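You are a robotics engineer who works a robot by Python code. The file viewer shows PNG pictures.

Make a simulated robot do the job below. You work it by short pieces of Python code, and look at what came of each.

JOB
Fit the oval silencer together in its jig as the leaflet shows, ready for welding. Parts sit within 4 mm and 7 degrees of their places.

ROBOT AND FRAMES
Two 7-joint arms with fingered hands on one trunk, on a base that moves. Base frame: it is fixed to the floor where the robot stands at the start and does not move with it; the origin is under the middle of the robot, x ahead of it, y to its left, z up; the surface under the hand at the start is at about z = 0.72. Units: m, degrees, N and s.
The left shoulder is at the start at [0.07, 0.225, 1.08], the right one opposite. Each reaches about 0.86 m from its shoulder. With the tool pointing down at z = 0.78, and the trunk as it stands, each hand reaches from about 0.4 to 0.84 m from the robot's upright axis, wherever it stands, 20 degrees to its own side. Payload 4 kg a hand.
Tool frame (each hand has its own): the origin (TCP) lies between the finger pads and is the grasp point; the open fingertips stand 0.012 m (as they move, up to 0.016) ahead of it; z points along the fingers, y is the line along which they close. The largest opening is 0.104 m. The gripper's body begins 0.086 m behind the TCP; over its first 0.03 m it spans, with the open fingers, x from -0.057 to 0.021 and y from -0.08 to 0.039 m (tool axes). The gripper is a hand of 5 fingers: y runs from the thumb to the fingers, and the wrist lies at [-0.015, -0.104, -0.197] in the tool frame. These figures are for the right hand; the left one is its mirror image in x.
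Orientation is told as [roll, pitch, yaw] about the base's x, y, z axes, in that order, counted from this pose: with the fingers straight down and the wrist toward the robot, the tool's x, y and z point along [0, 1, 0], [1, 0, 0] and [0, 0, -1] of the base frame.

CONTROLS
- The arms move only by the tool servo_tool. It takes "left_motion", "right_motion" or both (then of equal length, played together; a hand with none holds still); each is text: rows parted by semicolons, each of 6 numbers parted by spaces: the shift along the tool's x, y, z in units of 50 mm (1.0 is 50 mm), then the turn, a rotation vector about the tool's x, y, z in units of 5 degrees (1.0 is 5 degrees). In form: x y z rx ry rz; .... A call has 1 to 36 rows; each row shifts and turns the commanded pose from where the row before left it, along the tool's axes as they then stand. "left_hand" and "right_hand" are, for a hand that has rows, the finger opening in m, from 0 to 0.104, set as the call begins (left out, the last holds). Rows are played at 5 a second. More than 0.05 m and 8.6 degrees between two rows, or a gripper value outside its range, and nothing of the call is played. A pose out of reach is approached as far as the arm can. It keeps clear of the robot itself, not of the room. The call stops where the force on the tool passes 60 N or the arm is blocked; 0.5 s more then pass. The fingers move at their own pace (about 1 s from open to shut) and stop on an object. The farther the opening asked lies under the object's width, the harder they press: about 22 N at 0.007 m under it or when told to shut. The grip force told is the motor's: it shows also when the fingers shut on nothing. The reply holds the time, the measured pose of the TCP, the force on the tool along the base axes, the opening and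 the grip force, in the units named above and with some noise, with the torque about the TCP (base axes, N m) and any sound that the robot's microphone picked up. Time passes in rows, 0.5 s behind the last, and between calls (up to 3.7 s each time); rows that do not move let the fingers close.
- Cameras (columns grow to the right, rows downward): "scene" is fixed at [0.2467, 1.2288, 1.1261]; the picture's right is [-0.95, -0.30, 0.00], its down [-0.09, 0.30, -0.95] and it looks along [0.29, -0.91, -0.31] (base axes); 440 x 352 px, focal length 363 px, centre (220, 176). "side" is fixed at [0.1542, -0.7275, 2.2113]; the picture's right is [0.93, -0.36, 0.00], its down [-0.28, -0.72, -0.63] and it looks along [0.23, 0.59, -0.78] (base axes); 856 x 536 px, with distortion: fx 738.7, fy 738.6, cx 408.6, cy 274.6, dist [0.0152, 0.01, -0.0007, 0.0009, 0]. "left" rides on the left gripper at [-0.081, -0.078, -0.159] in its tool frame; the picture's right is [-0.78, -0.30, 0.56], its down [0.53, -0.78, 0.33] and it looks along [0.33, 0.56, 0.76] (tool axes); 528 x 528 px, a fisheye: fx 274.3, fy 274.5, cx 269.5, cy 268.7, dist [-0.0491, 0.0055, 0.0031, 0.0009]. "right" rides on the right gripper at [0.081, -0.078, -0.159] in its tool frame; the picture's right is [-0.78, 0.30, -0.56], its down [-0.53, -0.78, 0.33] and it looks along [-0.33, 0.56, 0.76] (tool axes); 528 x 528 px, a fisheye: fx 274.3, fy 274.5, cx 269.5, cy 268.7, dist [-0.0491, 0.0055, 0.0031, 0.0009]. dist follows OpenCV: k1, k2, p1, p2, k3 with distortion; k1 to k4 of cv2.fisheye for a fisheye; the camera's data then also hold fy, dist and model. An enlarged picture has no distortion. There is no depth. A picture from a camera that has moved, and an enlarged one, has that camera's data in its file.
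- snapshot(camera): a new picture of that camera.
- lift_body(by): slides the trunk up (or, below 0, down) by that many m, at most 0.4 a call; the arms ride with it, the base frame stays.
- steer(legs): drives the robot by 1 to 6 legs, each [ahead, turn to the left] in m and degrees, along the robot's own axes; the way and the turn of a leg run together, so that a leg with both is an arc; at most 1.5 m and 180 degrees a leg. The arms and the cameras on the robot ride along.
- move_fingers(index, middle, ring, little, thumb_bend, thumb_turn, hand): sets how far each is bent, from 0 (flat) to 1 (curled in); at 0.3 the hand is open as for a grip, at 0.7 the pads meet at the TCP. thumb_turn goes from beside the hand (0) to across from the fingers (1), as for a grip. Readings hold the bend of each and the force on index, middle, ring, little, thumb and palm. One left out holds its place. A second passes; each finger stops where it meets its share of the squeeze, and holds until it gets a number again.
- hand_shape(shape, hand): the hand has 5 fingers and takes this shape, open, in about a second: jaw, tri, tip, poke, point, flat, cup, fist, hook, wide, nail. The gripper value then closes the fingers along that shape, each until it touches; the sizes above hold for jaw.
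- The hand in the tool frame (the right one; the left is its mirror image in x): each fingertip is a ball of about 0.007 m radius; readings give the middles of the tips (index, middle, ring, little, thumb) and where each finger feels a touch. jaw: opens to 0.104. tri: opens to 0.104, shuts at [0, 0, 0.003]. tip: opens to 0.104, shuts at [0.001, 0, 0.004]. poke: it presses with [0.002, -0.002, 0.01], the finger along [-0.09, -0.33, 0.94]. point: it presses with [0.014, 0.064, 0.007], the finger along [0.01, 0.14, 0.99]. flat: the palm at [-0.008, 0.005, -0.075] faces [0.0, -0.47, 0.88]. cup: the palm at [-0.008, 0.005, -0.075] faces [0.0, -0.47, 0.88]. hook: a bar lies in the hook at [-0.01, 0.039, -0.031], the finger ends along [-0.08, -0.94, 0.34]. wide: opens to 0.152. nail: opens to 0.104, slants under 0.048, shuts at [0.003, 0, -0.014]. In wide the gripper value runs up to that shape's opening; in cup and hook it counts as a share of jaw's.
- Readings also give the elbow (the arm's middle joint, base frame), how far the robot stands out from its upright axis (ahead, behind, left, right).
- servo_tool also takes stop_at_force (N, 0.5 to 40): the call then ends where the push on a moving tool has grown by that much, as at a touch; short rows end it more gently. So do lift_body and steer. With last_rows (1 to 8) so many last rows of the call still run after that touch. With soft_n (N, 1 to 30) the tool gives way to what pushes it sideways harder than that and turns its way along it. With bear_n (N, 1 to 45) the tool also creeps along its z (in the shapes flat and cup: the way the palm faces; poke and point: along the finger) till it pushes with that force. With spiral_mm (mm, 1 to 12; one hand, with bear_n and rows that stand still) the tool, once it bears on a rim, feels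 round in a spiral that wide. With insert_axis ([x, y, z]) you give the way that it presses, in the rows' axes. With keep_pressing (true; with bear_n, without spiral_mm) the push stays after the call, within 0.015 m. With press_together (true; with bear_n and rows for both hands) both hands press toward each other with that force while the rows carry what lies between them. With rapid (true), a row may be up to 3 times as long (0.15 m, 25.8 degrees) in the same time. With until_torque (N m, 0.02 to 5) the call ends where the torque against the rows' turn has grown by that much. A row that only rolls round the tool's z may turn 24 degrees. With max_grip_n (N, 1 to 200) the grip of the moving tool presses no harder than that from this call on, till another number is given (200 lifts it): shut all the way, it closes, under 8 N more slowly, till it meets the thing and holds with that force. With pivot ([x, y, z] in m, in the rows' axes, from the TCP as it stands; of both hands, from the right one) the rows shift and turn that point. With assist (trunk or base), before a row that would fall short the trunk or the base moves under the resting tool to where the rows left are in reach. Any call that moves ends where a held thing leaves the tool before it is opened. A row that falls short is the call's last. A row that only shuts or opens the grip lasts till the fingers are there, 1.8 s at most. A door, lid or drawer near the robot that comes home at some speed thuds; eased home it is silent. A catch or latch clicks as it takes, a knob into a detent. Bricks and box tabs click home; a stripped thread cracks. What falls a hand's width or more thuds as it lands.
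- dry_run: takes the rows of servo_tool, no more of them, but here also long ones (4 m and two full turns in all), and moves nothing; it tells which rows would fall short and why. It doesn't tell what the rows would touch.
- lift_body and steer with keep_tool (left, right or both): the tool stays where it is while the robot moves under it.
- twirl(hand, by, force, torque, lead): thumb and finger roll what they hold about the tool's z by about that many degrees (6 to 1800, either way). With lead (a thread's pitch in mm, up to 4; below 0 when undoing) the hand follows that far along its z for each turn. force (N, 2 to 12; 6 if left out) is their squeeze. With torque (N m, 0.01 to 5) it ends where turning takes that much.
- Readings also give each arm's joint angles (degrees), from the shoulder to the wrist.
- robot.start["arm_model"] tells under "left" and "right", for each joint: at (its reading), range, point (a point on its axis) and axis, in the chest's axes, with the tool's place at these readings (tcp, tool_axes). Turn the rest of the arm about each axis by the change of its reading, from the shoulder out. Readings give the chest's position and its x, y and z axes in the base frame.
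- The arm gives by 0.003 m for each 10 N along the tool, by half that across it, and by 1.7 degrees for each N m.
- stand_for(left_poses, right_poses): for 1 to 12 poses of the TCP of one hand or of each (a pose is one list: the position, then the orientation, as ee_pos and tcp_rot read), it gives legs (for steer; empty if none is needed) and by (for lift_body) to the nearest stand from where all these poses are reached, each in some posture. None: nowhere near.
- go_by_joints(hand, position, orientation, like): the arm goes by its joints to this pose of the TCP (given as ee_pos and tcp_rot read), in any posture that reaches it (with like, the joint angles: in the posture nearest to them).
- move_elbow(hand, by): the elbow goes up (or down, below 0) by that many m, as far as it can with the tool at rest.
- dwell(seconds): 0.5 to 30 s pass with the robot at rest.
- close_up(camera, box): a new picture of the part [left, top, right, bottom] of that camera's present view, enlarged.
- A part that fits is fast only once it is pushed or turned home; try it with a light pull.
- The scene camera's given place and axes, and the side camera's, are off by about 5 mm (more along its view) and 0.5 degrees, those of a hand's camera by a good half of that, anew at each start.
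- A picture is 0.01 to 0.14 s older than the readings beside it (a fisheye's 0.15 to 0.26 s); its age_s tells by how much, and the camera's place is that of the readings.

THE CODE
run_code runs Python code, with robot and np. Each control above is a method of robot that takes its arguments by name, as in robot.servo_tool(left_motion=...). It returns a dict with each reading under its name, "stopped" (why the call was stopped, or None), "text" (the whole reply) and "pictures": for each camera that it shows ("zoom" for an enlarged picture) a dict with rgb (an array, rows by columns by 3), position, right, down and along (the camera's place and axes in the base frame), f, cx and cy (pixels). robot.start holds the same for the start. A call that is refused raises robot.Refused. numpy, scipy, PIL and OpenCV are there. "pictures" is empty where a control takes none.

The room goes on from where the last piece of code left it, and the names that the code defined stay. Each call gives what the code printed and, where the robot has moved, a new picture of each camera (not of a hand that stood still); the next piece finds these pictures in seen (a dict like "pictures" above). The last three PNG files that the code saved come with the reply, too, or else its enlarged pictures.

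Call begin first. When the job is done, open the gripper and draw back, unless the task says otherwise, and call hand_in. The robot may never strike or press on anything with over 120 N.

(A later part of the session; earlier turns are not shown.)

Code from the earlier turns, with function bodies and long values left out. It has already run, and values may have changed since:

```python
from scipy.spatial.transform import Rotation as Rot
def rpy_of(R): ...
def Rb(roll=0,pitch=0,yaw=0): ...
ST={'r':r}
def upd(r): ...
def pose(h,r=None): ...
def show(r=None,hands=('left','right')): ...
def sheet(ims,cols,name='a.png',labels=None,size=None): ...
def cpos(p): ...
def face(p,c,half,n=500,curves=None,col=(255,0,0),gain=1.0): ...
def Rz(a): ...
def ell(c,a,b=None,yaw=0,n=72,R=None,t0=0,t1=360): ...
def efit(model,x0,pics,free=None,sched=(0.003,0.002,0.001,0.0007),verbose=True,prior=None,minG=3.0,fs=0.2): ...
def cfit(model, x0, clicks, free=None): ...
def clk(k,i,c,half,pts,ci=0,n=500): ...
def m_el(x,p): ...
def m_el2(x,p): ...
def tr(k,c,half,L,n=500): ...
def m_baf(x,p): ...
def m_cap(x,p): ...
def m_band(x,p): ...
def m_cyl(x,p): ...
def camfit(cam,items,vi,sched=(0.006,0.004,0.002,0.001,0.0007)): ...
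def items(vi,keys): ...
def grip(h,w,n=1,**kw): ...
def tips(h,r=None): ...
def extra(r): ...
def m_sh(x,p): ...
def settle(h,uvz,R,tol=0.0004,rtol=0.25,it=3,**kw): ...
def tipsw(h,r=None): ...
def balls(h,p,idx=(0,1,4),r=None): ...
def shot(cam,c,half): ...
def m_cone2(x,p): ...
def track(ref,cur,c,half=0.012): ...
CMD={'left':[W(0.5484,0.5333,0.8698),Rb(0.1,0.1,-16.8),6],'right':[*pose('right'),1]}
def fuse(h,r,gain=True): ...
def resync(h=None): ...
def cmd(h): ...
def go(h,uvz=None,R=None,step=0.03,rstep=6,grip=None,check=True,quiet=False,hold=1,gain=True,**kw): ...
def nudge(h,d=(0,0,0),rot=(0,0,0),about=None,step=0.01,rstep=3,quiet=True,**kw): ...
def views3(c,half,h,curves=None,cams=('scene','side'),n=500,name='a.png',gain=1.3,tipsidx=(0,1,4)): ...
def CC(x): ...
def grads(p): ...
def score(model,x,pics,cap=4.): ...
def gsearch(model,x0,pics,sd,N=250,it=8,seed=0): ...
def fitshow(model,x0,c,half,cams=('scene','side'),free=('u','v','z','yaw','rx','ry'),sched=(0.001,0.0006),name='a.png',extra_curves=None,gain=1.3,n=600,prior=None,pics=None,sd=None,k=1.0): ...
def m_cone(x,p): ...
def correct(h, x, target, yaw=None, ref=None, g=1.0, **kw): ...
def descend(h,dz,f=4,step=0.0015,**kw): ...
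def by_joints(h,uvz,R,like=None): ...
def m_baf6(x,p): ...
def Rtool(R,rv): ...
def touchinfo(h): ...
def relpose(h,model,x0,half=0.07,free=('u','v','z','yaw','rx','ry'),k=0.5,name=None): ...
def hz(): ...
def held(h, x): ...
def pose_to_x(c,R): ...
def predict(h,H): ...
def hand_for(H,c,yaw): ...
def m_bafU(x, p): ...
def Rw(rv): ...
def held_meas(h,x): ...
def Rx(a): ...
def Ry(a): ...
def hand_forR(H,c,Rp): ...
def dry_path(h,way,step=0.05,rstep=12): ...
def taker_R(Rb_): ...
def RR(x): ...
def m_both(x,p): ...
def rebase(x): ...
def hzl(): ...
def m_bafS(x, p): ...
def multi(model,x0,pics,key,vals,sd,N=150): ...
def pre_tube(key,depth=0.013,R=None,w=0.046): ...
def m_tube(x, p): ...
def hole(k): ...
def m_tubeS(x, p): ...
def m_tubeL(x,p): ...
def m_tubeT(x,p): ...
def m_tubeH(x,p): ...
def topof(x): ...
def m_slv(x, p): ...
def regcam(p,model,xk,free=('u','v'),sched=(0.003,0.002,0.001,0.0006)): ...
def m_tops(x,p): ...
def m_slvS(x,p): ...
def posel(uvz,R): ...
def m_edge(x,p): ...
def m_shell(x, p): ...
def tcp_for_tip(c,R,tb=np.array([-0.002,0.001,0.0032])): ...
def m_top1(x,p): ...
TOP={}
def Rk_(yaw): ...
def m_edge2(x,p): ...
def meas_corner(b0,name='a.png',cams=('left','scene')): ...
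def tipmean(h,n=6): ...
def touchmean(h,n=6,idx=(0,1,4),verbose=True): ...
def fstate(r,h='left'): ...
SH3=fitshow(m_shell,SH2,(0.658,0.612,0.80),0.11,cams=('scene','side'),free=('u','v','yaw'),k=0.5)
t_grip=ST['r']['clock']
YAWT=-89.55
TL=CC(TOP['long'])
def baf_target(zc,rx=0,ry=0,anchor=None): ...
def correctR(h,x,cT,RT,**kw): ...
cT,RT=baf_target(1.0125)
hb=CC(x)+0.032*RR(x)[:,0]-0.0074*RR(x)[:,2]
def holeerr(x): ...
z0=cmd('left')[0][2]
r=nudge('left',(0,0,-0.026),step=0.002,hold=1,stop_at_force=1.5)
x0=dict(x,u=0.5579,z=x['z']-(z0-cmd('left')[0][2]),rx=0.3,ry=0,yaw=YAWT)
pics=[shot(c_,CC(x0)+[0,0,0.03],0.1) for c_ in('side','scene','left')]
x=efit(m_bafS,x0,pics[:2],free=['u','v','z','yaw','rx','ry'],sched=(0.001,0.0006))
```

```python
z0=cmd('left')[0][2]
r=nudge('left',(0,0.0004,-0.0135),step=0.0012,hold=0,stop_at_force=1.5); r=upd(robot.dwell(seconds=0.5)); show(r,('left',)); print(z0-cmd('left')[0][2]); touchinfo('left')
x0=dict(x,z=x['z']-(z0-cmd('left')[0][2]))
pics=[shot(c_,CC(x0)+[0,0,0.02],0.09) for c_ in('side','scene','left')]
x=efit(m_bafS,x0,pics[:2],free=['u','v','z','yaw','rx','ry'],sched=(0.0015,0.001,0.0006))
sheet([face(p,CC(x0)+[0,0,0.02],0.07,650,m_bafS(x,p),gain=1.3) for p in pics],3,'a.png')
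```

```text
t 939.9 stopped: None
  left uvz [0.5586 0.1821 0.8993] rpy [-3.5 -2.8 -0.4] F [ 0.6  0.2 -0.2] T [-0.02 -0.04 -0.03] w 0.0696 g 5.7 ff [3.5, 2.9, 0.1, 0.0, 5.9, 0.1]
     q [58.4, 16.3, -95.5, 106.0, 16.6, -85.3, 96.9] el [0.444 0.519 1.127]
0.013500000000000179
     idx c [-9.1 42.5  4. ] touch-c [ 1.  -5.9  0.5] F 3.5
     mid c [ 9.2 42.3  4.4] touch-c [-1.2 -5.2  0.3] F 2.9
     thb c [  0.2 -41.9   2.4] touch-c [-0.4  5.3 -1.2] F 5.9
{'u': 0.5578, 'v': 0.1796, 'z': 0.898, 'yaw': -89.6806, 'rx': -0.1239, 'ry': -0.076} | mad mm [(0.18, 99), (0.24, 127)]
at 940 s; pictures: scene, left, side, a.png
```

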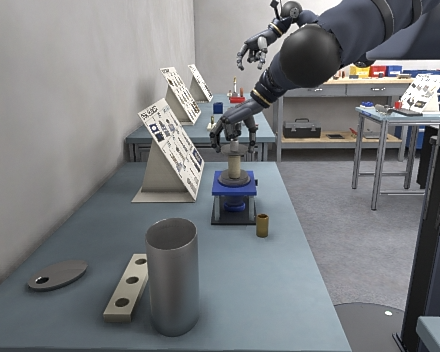

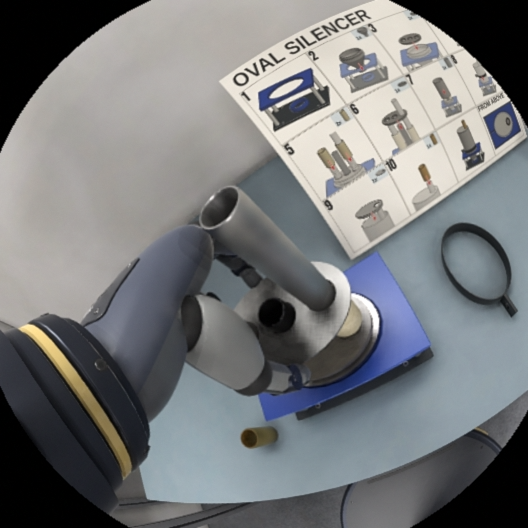

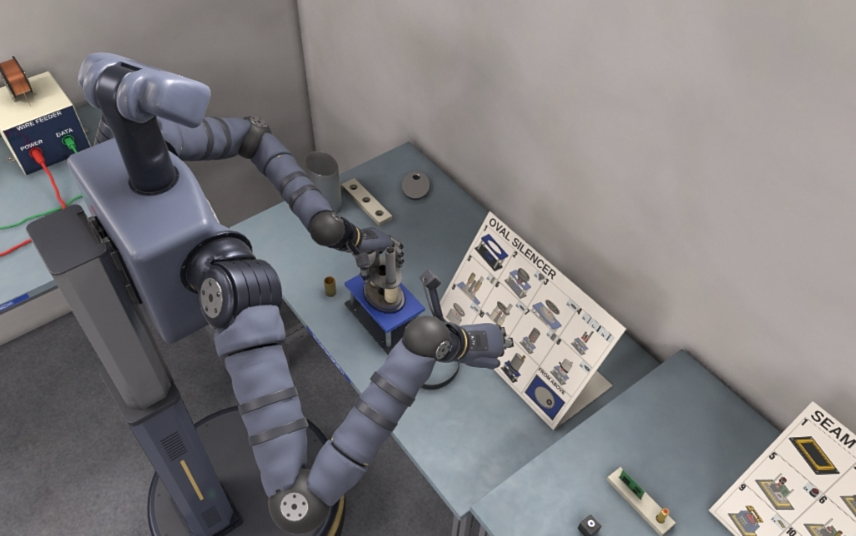

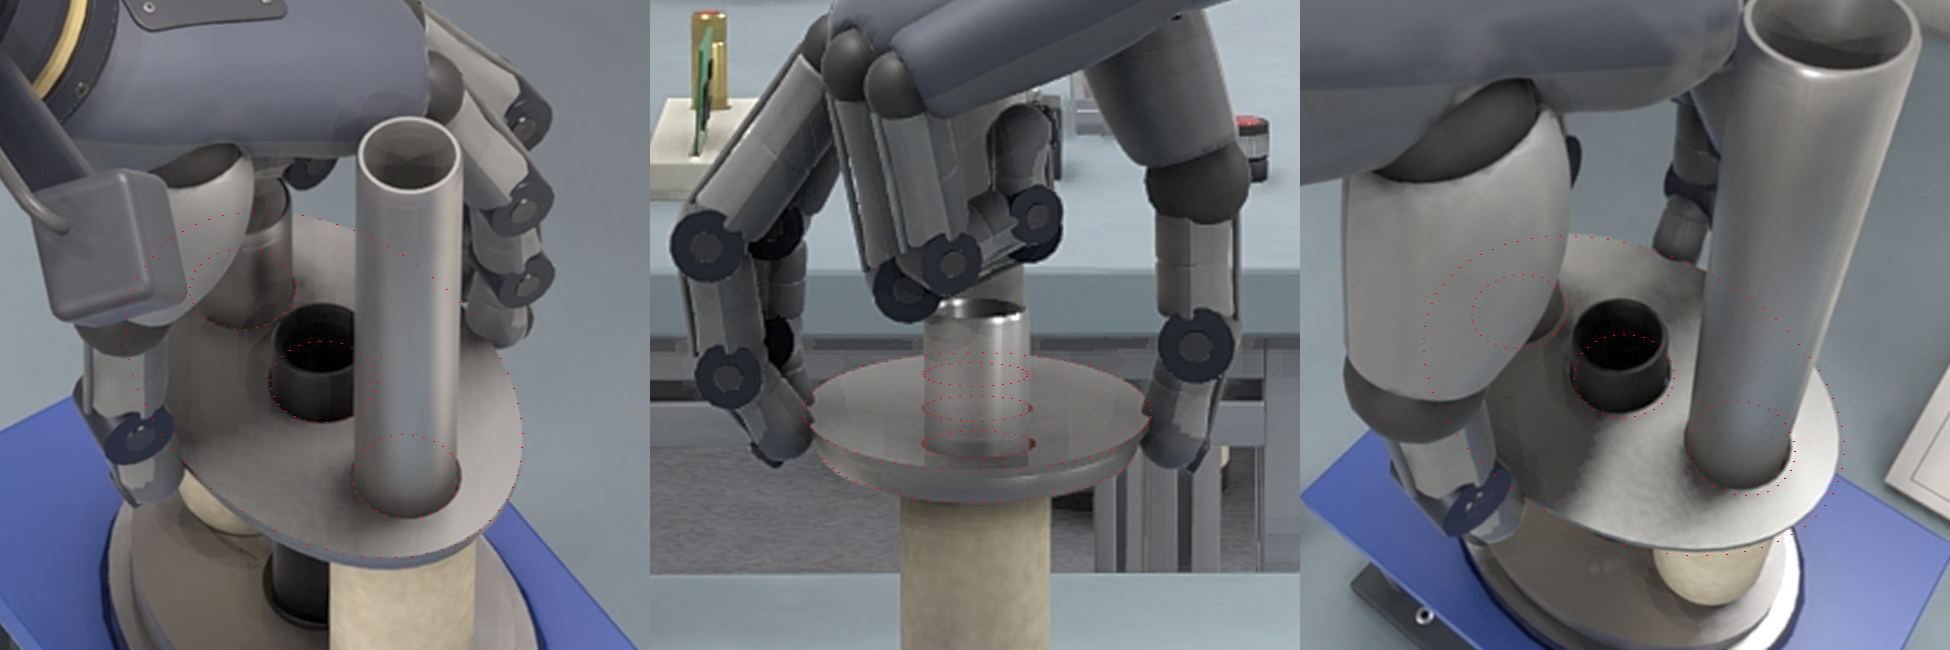

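```python
grip('left',0.095,5,max_grip_n=200)
nudge('left',(0,0.002,0.012),step=0.004,hold=0)
nudge('left',(0,0.02,0.045),step=0.008,hold=0)
nudge('left',(0,0.06,0.03),step=0.015,hold=0)
r=go('left',(0.62,0.45,1.02),Rb(0,0,0),step=0.025)
BAF2=fitshow(m_bafS,x,CC(x),0.07,cams=('side','scene'),free=('u','v','z','yaw','rx','ry'),k=0.3,n=800)
```

```text
t 948.4 stopped: None
  left uvz [0.621  0.451  1.0204] rpy [-0.1 -0.2  0. ] F [-0.3 -0.2 -0.1] T [ 0.02 -0.01  0.  ] w 0.0948 g 0.2 ff [0.1, 0.0, 0.0, 0.1, 0.0, 0.0]
     q [72.4, 60.4, -84.1, 119.6, 43.9, -68.7, 67.0] el [0.341 0.722 1.241]
{'u': 0.5577, 'v': 0.1803, 'z': 0.898, 'yaw': -90.0387, 'rx': -0.0221, 'ry': 0.0137} | mad mm [(0.11, 128), (0.2, 137)]
at 948 s; pictures: scene, left, side, a.png
```

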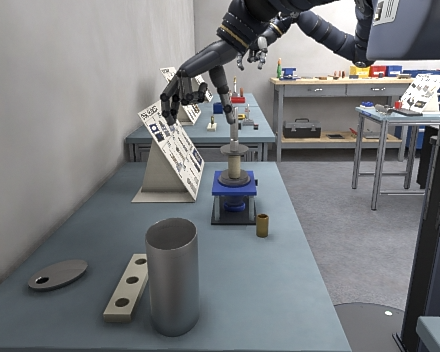

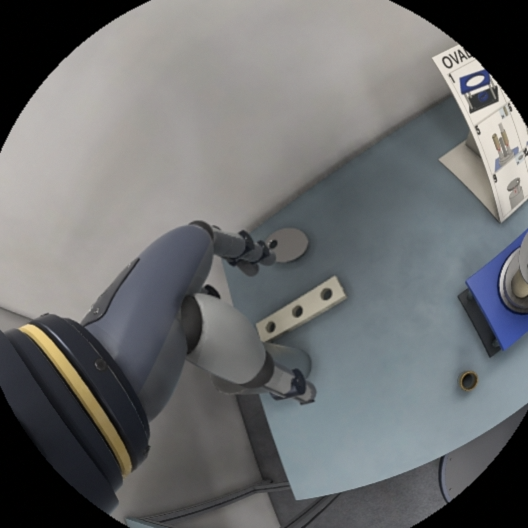

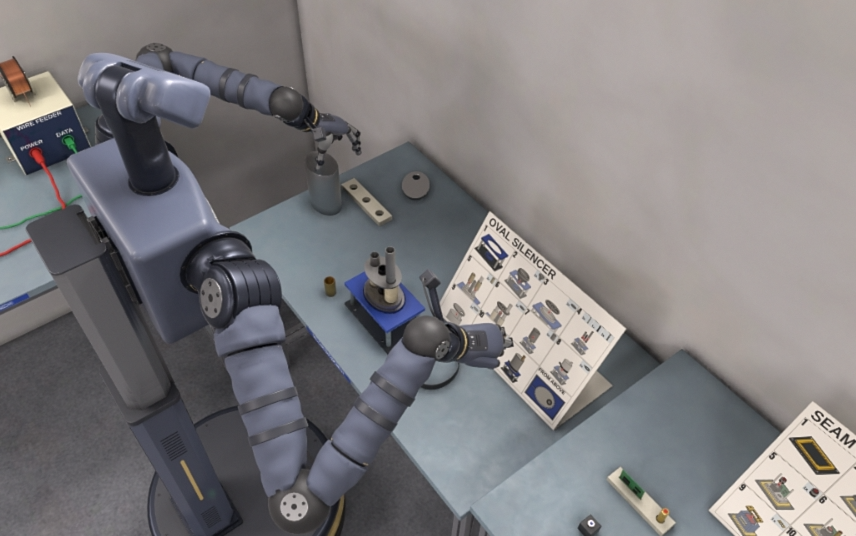

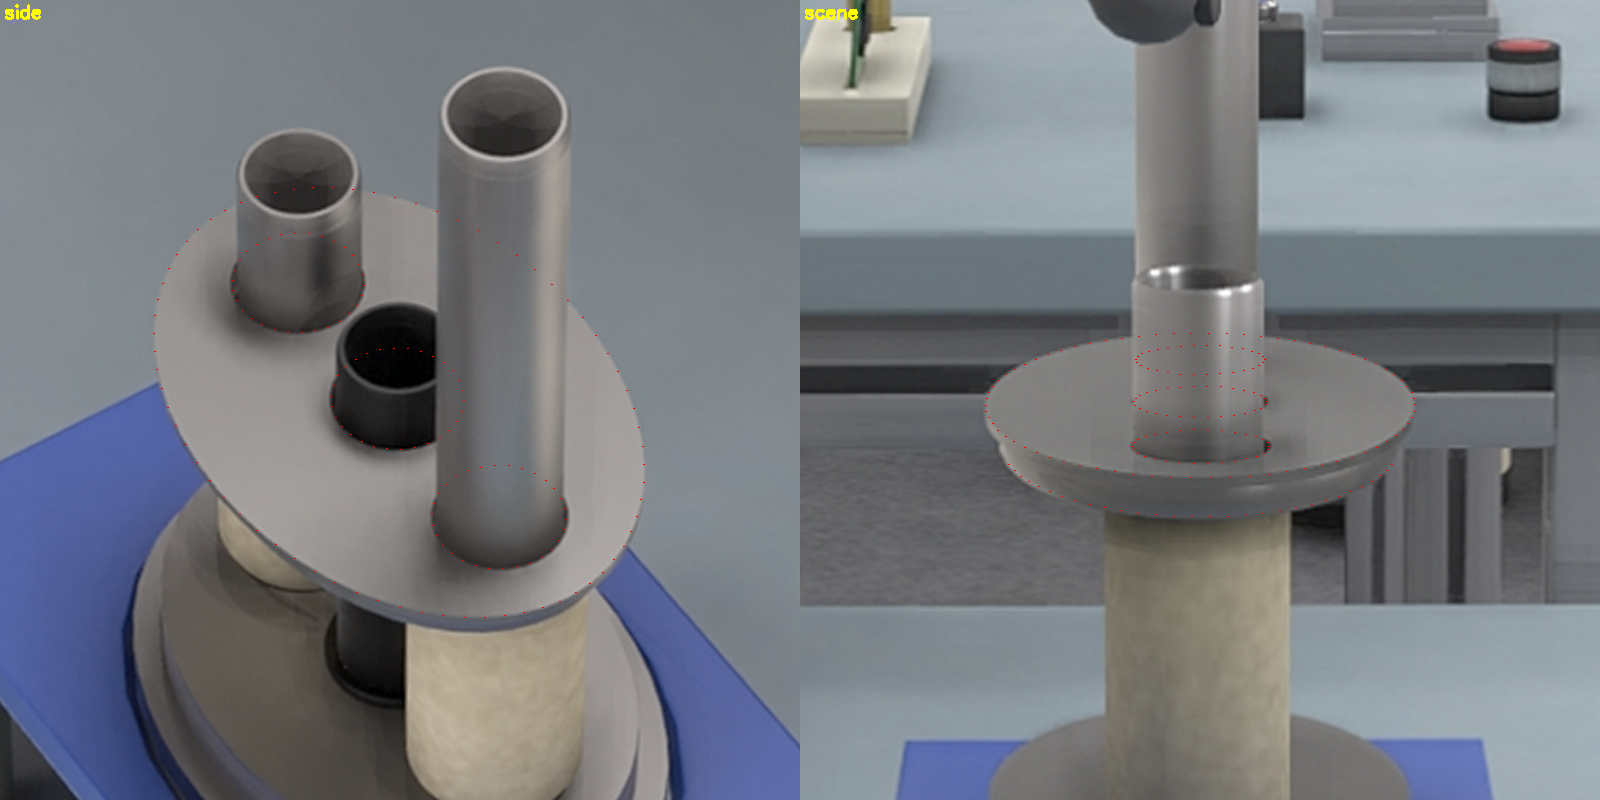

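```python
Rs=Rtool(Rb(0,0,SH3['yaw']-90),[-0.5,0,0]); cS=CC(SH3)+[0,-0.0012,-0.013+0.0037]
grip('left',0.102,2)
go('left',cS+[0,0,0.07],Rs,step=0.02,quiet=True)
r=go('left',cS+[0,0,0.035],Rs,step=0.01,hold=2)
def m_rim2(x,p): return [ell(CC(x),x['a'],x['b'],x['yaw']),ell(CC(x),x['a']-x['t'],x['b']-x['t'],x['yaw'])]
c=CC(SH3)+Rz(SH3['yaw'])@[-0.05,0,0]
p=shot('left',c,0.018); p2=shot('scene',CC(SH3)+Rz(SH3['yaw'])@[0.05,0,0],0.018)
sheet([face(p,c,0.015,700,m_rim2(dict(SH3,t=0.001),p)),face(p2,CC(SH3)+Rz(SH3['yaw'])@[0.05,0,0],0.015,700,m_rim2(dict(SH3,t=0.001),p2))],2,'b.png')
r=go('left',cS,Rs,step=0.005,stop_at_force=2,hold=2)
T=tipsw('left'); print('tips rel',((T-CC(SH3))@Rz(SH3['yaw']-90))*1000)
pics=views3(CC(SH3),0.075,'left',lambda p:m_shell(SH3,p),('scene','side','left'),n=600,tipsidx=(0,1,4))
```

```text
t 953.0 stopped: None
  left uvz [0.6546 0.6123 0.8941] rpy [ 0.  -0.3  5. ] F [-0.2 -0.1  0.3] T [-0.01  0.02  0.01] w 0.1029 g 0.0 ff [0.0, 0.0, 0.0, 0.1, 0.0, 0.1]
     q [59.2, 66.8, -87.1, 93.8, 41.7, -38.6, 56.7] el [0.296 0.74  1.224]
t 955.0 stopped: None
  left uvz [0.6558 0.6105 0.8594] rpy [-0.1 -0.3  5. ] F [-0.2 -0.   0. ] T [ 0.03  0.   -0.01] w 0.1029 g 0.1 ff [0.1, 0.0, 0.0, 0.0, 0.1, 0.0]
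     q [55.4, 63.8, -87.0, 89.3, 37.9, -35.3, 59.2] el [0.305 0.735 1.204]
tips rel [[ 57.9131  -9.8499 -13.0857]
 [ 58.2187   6.45   -13.1126]
 [ -7.6855  23.8756  45.9129]
 [ -8.2151  35.2869  52.2903]
 [-59.5913  -1.5078 -12.0154]]
at 955 s; pictures: scene, left, side, b.png, a.png
```

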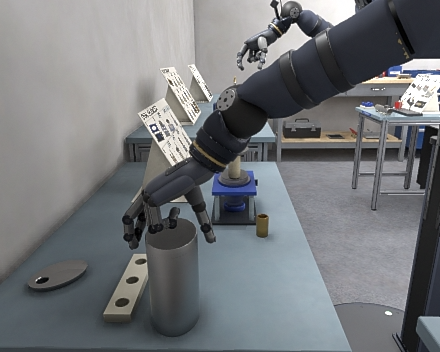

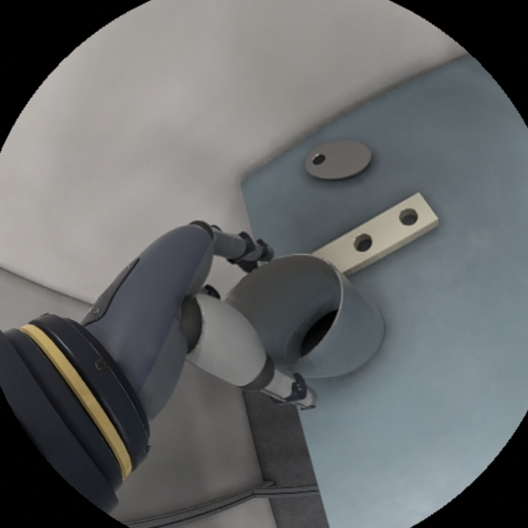

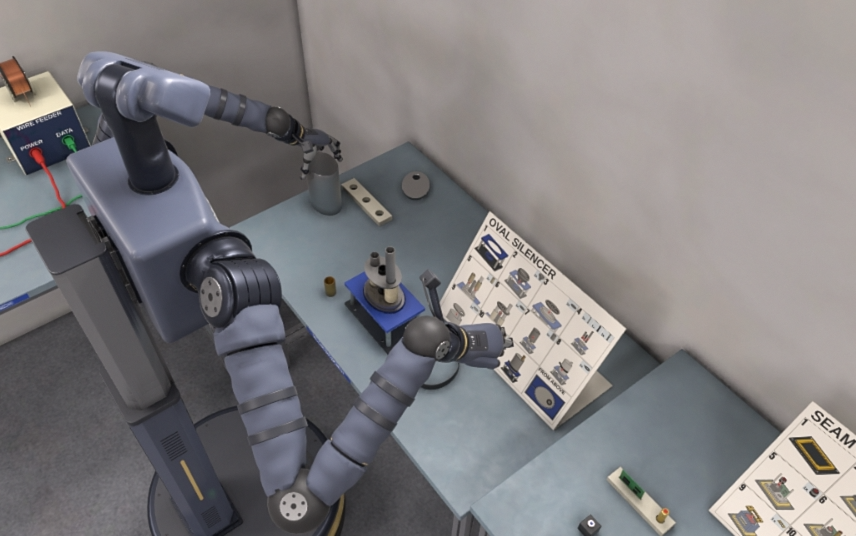

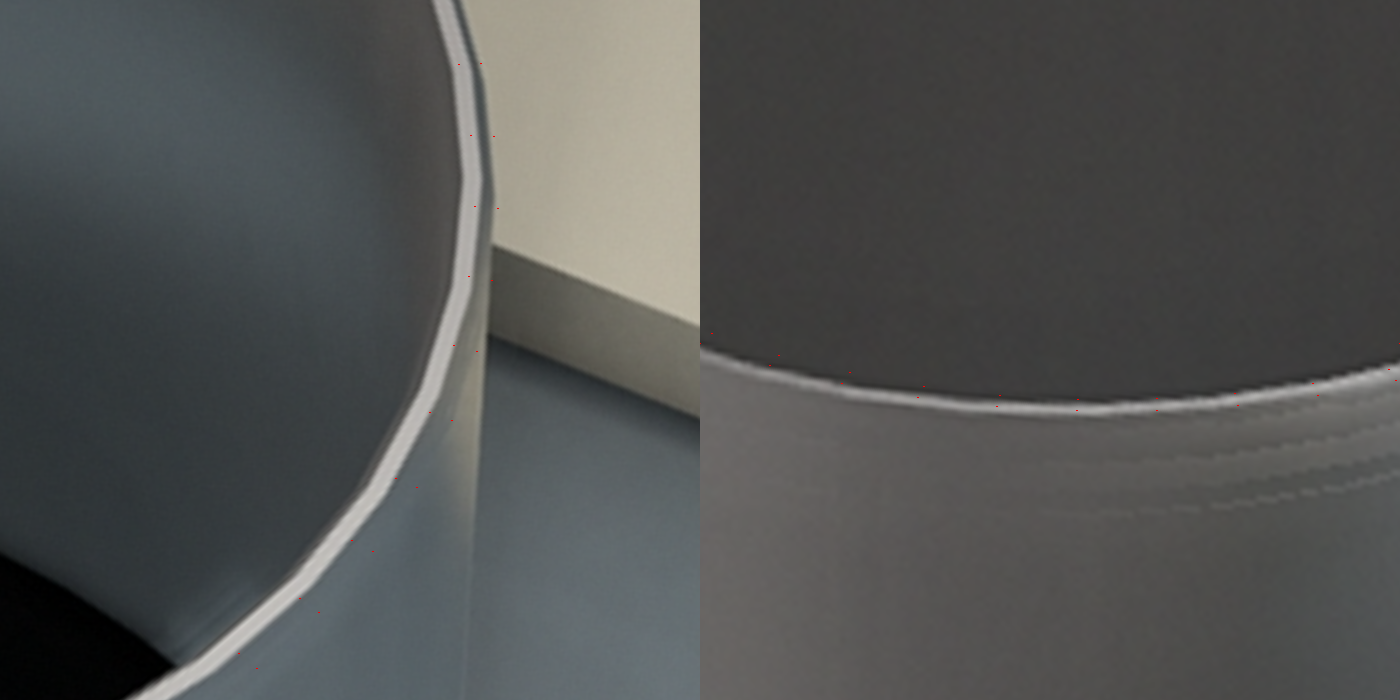

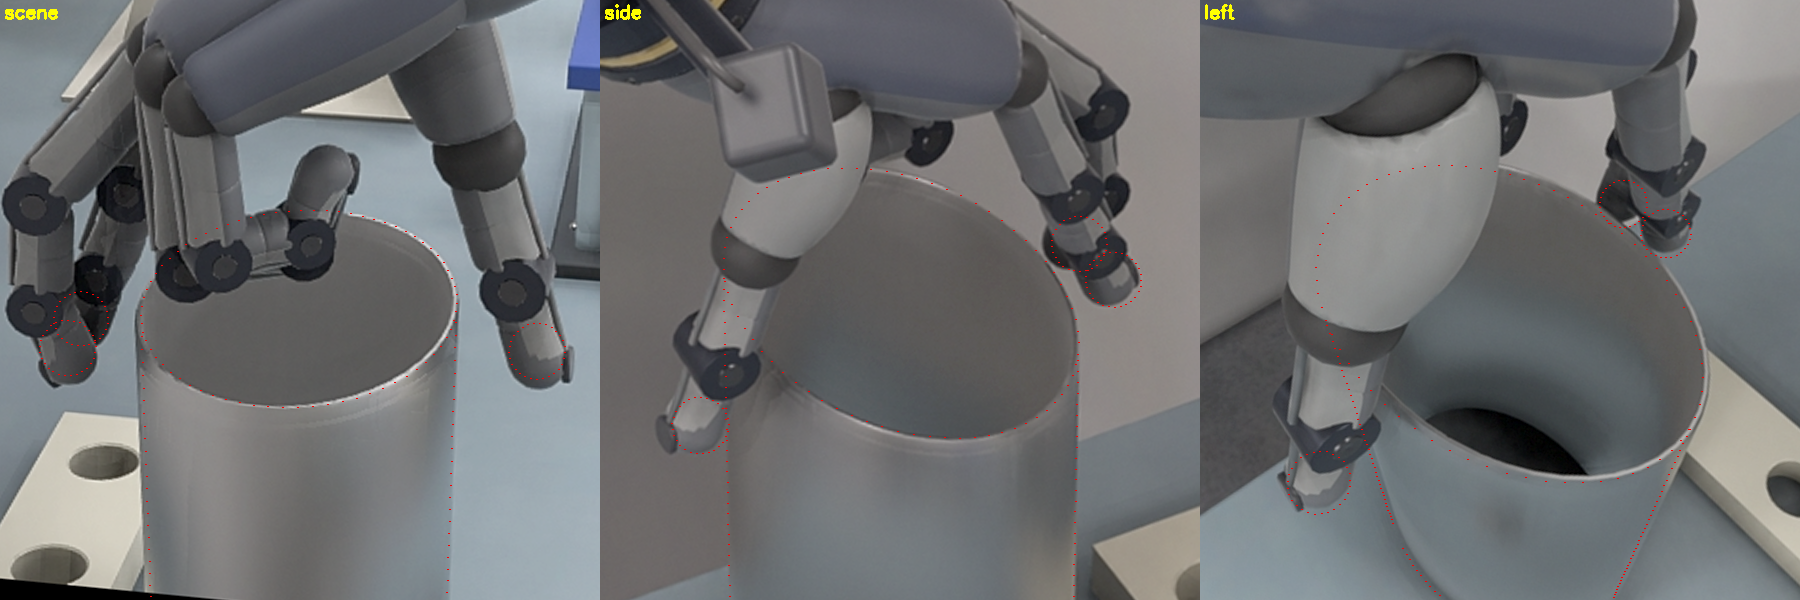

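```python
nudge('left',(0.0005,0.0012,0),hold=1)
grip('left',0.083,3,max_grip_n=3); r=grip('left',0.055,6,max_grip_n=3); touchinfo('left'); r=grip('left',0.055,4,max_grip_n=19); show(r,('left',)); touchinfo('left')
t_grip=ST['r']['clock']
r=nudge('left',(0,0,0.010),step=0.002,hold=2); show(r,('left',)); touchinfo('left')
x=fitshow(m_shell,dict(SH3,z=SH3['z']+0.007,top=0.022),CC(SH3)-[0,0,0.07],0.11,cams=('scene','side'),free=('u','v','z','yaw','rx','ry'),k=0.4)
```

```text
idx c [-8.7 46.4  4. ] touch-c [ 0.6 -5.8 -0.9] F 1.5
     mid c [ 9.4 45.8  4.2] touch-c [-1.1 -5.8 -0.3] F 1.8
     thb c [ -0.8 -45.2   3.5] touch-c [ 1.5  5.9 -0.6] F 2.1
t 959.5 stopped: None
  left uvz [0.6567 0.6114 0.8591] rpy [-0.1 -0.3  5. ] F [ 0.9 -0.1 -0. ] T [-0.02 -0.03 -0.02] w 0.0723 g 19.1 ff [9.6, 9.3, 0.1, 0.1, 18.3, 0.0]
     q [55.4, 63.9, -87.1, 89.1, 38.2, -35.0, 58.9] el [0.305 0.734 1.206]
     idx c [-8.4 45.   3.4] touch-c [ 0.8 -5.   1.1] F 9.6
     mid c [ 8.3 44.   4.9] touch-c [ 0.4 -4.  -0.7] F 9.3
     thb c [  0.  -43.7   2.6] touch-c [ 0.1  4.6 -0.2] F 18.3
t 962.0 stopped: None
  left uvz [0.6566 0.6132 0.8686] rpy [-0.2 -0.6  5. ] F [ 0.1  0.  -6.9] T [ 0.01  0.04 -0.01] w 0.0726 g 18.9 ff [8.3, 8.9, 0.0, 0.0, 17.1, 0.0]
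     q [58.1, 65.0, -89.1, 91.0, 38.6, -35.7, 59.6] el [0.303 0.736 1.214]
     idx c [-9.3 44.1  4.4] touch-c [ 1.2 -4.4 -0.1] F 8.3
     mid c [ 8.5 43.5  4. ] touch-c [-0.3 -3.7 -0.3] F 8.9
     thb c [  0.  -43.7   2.6] touch-c [-0.7  3.7  0.5] F 17.1
{'u': 0.6553, 'v': 0.6114, 'z': 0.8784, 'yaw': 95.1315, 'rx': 0.3158, 'ry': -0.4214} | mad mm [(0.35, 154), (0.16, 136)]
at 962 s; pictures: scene, left, side, a.png
```

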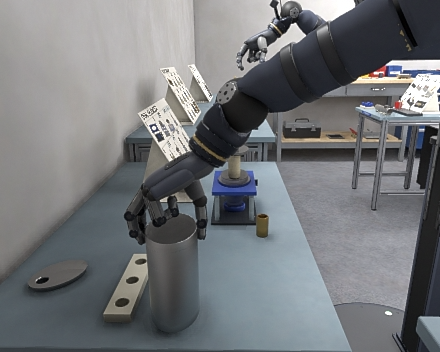

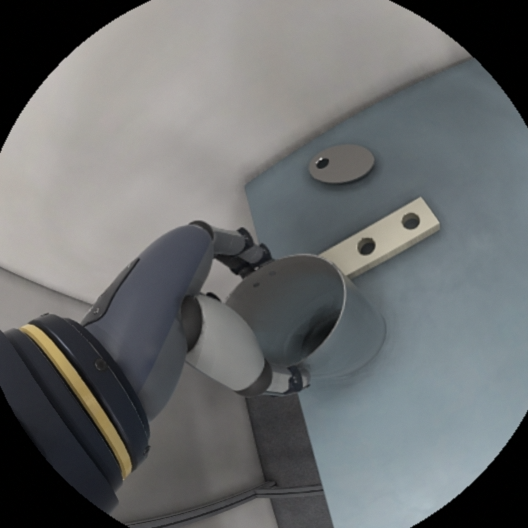

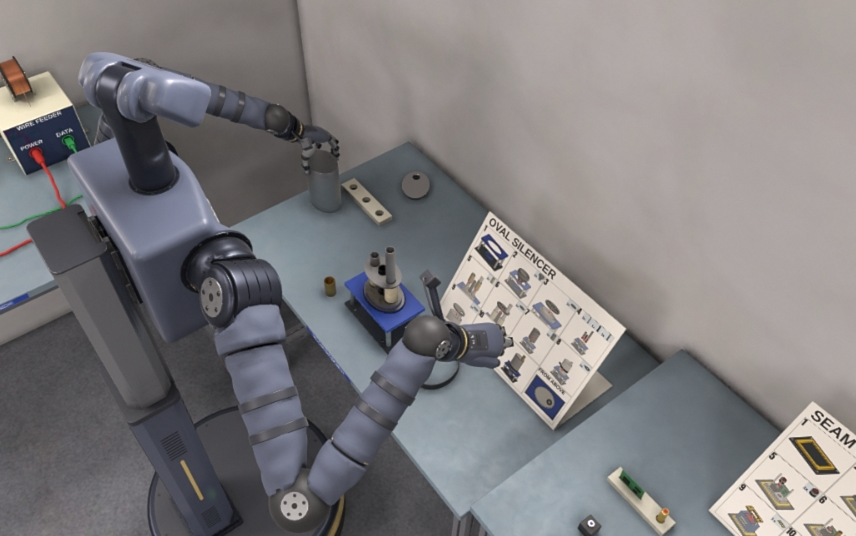

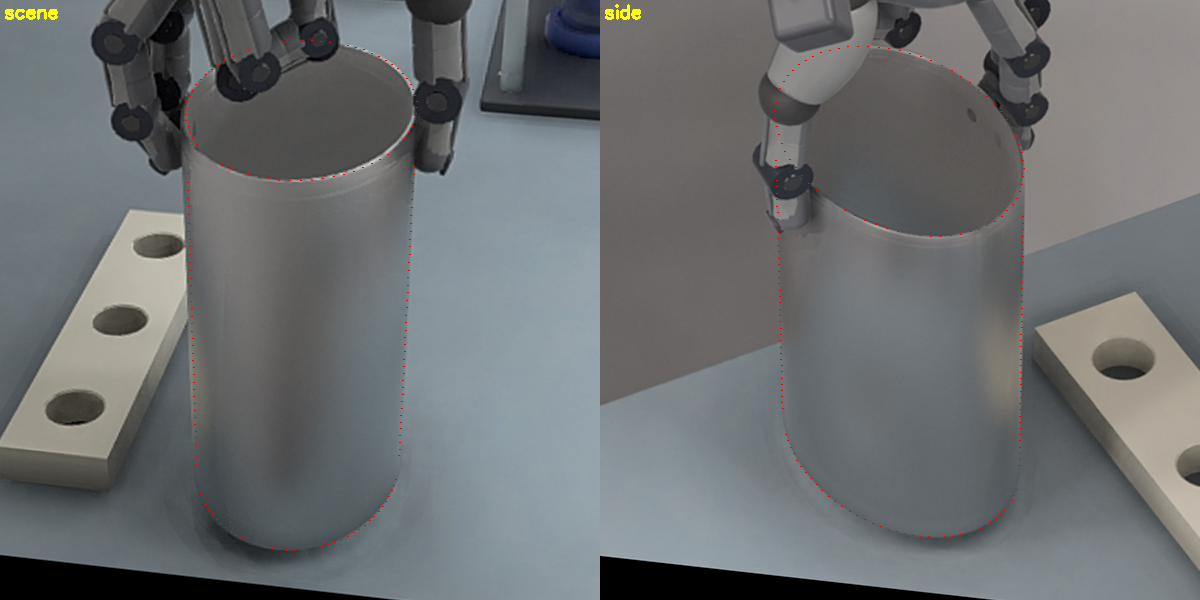

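```python
H=held('left',x); print(H[0])
AX=np.array([0.5578,0.1803]); YS=90.1
pt,Rt=hand_for(H,(AX[0],AX[1],1.015+0.15),YS); print(pt,rpy_of(Rt))
r=go('left',(0.61,0.50,0.90),Rt,step=0.014,hold=0,quiet=True,gain=False)
r=upd(robot.lift_body(by=0.11)); extra(r)
CMD['left'][0]=CMD['left'][0]+[0,0,0.11]; resync('right'); print(pose('left')[0]-CMD['left'][0])
way=[((0.565,0.33,pt[2]+0.002),Rt),(pt,Rt)]
print(dry_path('left',way))
r=go('left',*way[0],step=0.016,hold=0,check=False,gain=False)
r=go('left',*way[1],step=0.014,hold=3,check=False)
touchinfo('left')
xp=predict('left',H); x0=dict(x,**{k:xp[k] for k in('u','v','z','yaw','rx','ry')}); print({k:round(float(x0[k]),4) for k in('u','v','z','yaw','rx','ry')})
x=fitshow(m_shell,x0,CC(x0)-[0,0,0.08],0.11,cams=('scene','side'),free=('u','v','z','yaw','rx','ry'),k=0.7,n=800)
print('since grip',ST['r']['clock']-t_grip)
```

```text
[-0.0002 -0.0011 -0.0083]
[0.5589 0.1804 1.1567] [-0.2903 -0.0276 15.4864]
[ 0.0002 -0.0003 -0.0019]
(8, 'every row is in reach')
t 969.8 stopped: None
  left uvz [0.5655 0.3305 1.1585] rpy [-0.5 -0.2 -0. ] F [ 0.4  0.3 -6.8] T [0.01 0.01 0.  ] w 0.0723 g 19.3 ff [8.8, 8.7, 0.1, 0.0, 17.5, 0.0]
     q [71.8, 42.2, -80.8, 129.1, 40.6, -91.6, 82.8] el [0.416 0.652 1.327]
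t 972.6 stopped: None
  left uvz [0.5583 0.1813 1.157 ] rpy [-0.5 -0.2 -0. ] F [-0.1 -0.3 -6.6] T [-0.01  0.01 -0.02] w 0.0724 g 18.5 ff [8.6, 8.7, 0.0, 0.0, 17.5, 0.0]
     q [72.7, 13.7, -83.5, 114.2, 37.8, -101.8, 91.6] el [0.477 0.502 1.312]
     idx c [-8.9 43.4  4.2] touch-c [ 0.1 -4.  -0.4] F 8.6
     mid c [ 8.9 44.4  4.5] touch-c [ 0.3 -4.2 -0.2] F 8.7
     thb c [ -0.3 -44.2   2.8] touch-c [ 0.   4.4 -0.2] F 17.5
{'u': 0.5577, 'v': 0.1804, 'z': 1.165, 'yaw': 90.1016, 'rx': -0.0262, 'ry': -0.0215}
{'u': 0.5581, 'v': 0.1795, 'z': 1.1656, 'yaw': 90.5993, 'rx': 0.9004, 'ry': 0.2436} | mad mm [(0.68, 157), (0.18, 164)]
since grip 13.100000000000023
at 973 s; pictures: scene, right, left, side, a.png
```

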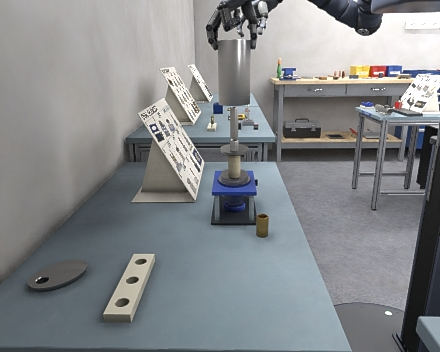

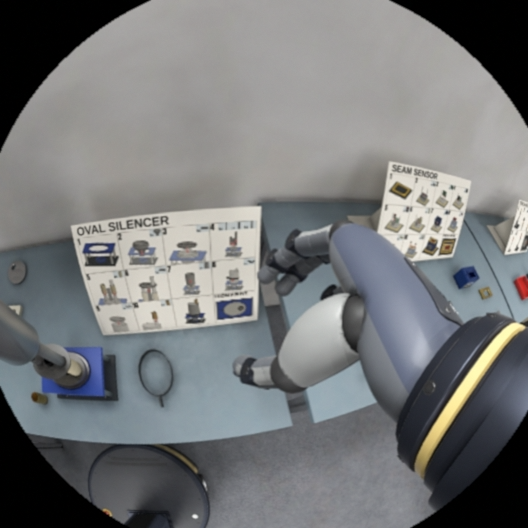

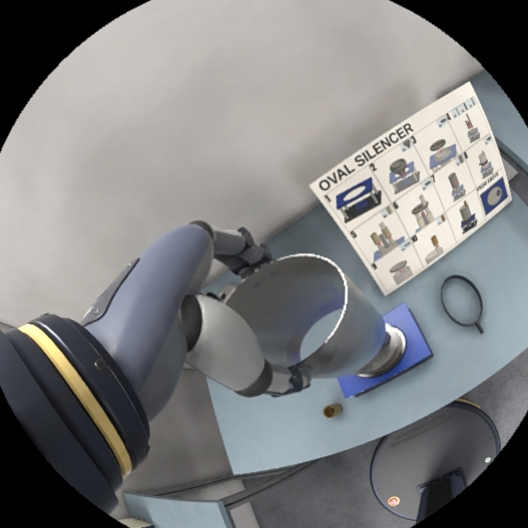

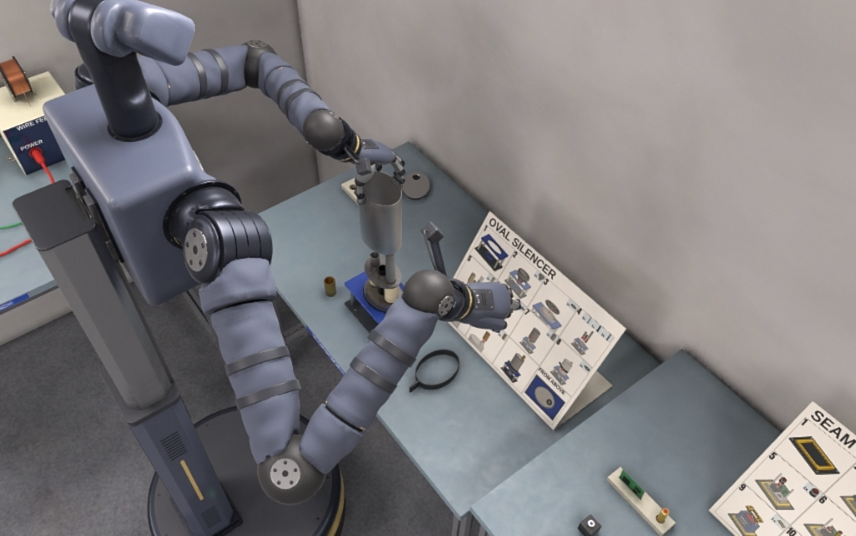

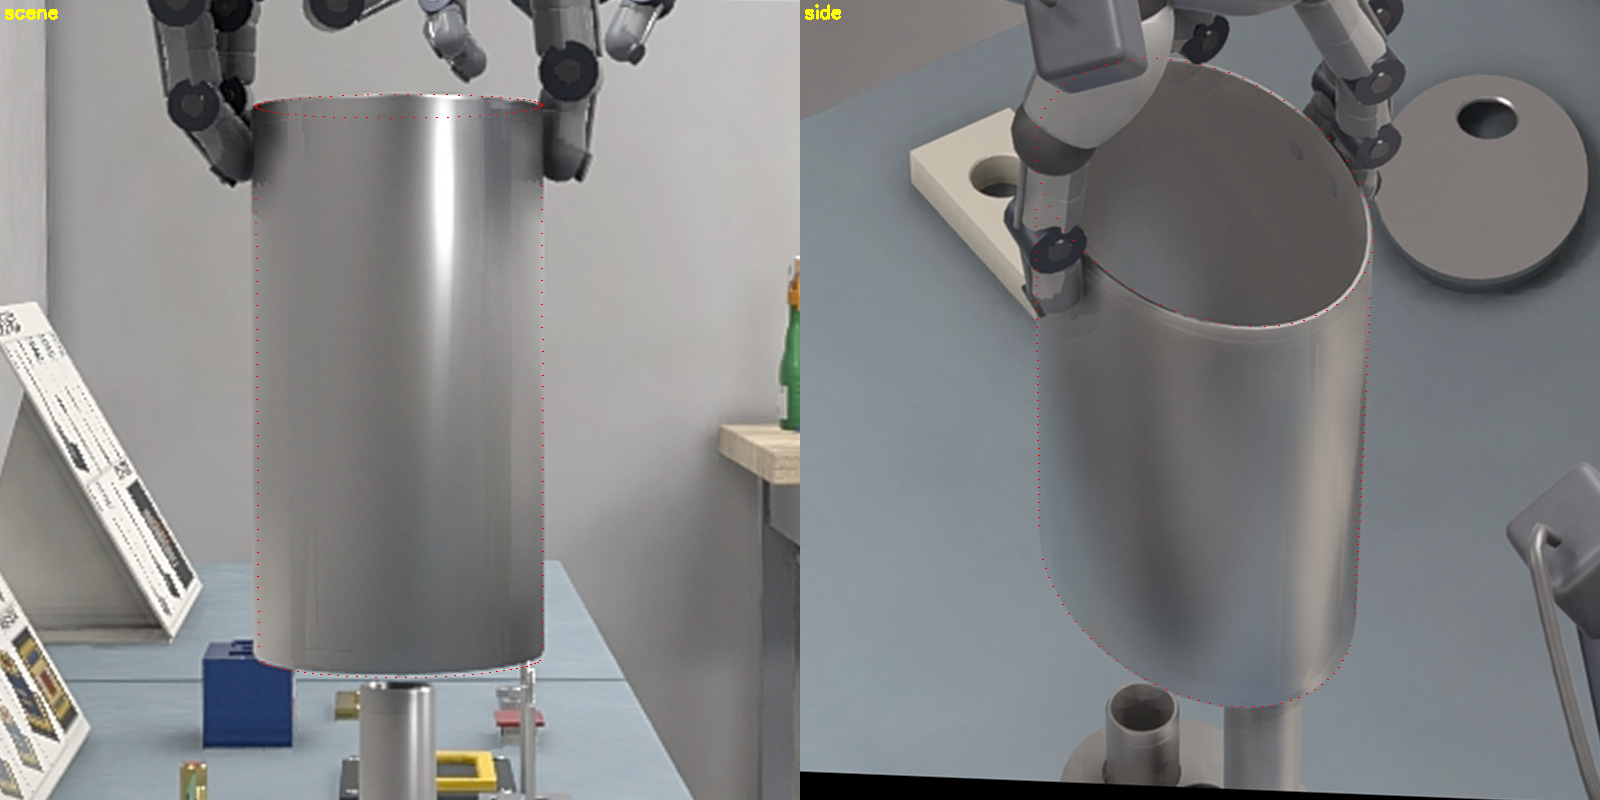

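```python
def m_shell2(x,p):   # origin: centre of the LOWER rim; outlines only
    c=CC(x);R=RR(x);ax=R[:,2]; d=(cpos(p)-c)@R; a,b=x['a'],x['a']-0.016
    q=np.array([d[0]/a,d[1]/b]); nq=np.linalg.norm(q); th=np.arctan2(q[1],q[0]); dl=np.arccos(min(1,1/nq)); out=[]
    for s in(1,-1):
        e=c+R@[a*np.cos(th+s*dl),b*np.sin(th+s*dl),0]
        out.append(np.linspace(e+0.004*ax,e+(x['L']-x.get('top',0.022))*ax,50))
    t0,t1=np.degrees(th-dl),np.degrees(th+dl)
    out.append(ell(c,a-0.0003,b-0.0003,R=R,n=50,t0=t0+10,t1=t1-10))
    out.append(ell(c+x['L']*ax,a-0.0003,b-0.0003,R=R,n=40,t0=t1+10,t1=t0+350))
    return out
xb=dict(x,a=0.0557,L=0.15); cb=CC(x)-0.15*RR(x)[:,2]; xb.update(u=cb[0],v=cb[1],z=cb[2])
xb=efit(m_shell2,xb,ST['pics'],free=['u','v','z','yaw','rx','ry','a','L'],sched=(0.001,0.0006))
correctR('left',xb,(AX[0],AX[1],0.903),Rz(YS),step=0.007,hold=2,stop_at_force=4)
x0=dict(xb,u=AX[0],v=AX[1],z=0.903,yaw=YS,rx=0,ry=0)
xb=fitshow(m_shell2,x0,(AX[0],AX[1],0.965),0.105,cams=('scene','side'),free=('u','v','z','yaw','rx','ry','a','L'),sd=dict(u=0.0005,v=0.0005,z=0.0007,rx=0.3,ry=0.3,yaw=0.5),n=850)
print('since grip',ST['r']['clock']-t_grip); show(ST['r'],('left',))
```

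```text
{'u': 0.5575, 'v': 0.182, 'z': 1.0157, 'yaw': 87.7462, 'rx': 0.774, 'ry': 0.3724, 'a': 0.056, 'L': 0.149} | mad mm [(0.17, 144), (0.11, 165)]
correct d mm [   0.3   -1.7 -112.7] rot [-0.77 -0.39  2.35]
{'u': 0.5587, 'v': 0.182, 'z': 0.9024, 'yaw': 89.839, 'rx': 0.7292, 'ry': -0.2115, 'a': 0.0562, 'L': 0.1496} | mad mm [(0.18, 185), (0.1, 162)]
since grip 18.5
t 978.0 stopped: None
  left uvz [0.5571 0.1813 1.0424] rpy [-1.  -0.8  2.4] F [ 0.  -0.1 -6.6] T [-0.01  0.01  0.01] w 0.0724 g 18.6 ff [8.8, 8.9, 0.0, 0.0, 17.4, 0.1]
     q [62.4, 13.9, -93.2, 107.0, 24.0, -92.3, 96.8] el [0.454 0.502 1.257]
at 978 s; pictures: scene, left, side, a.png
```

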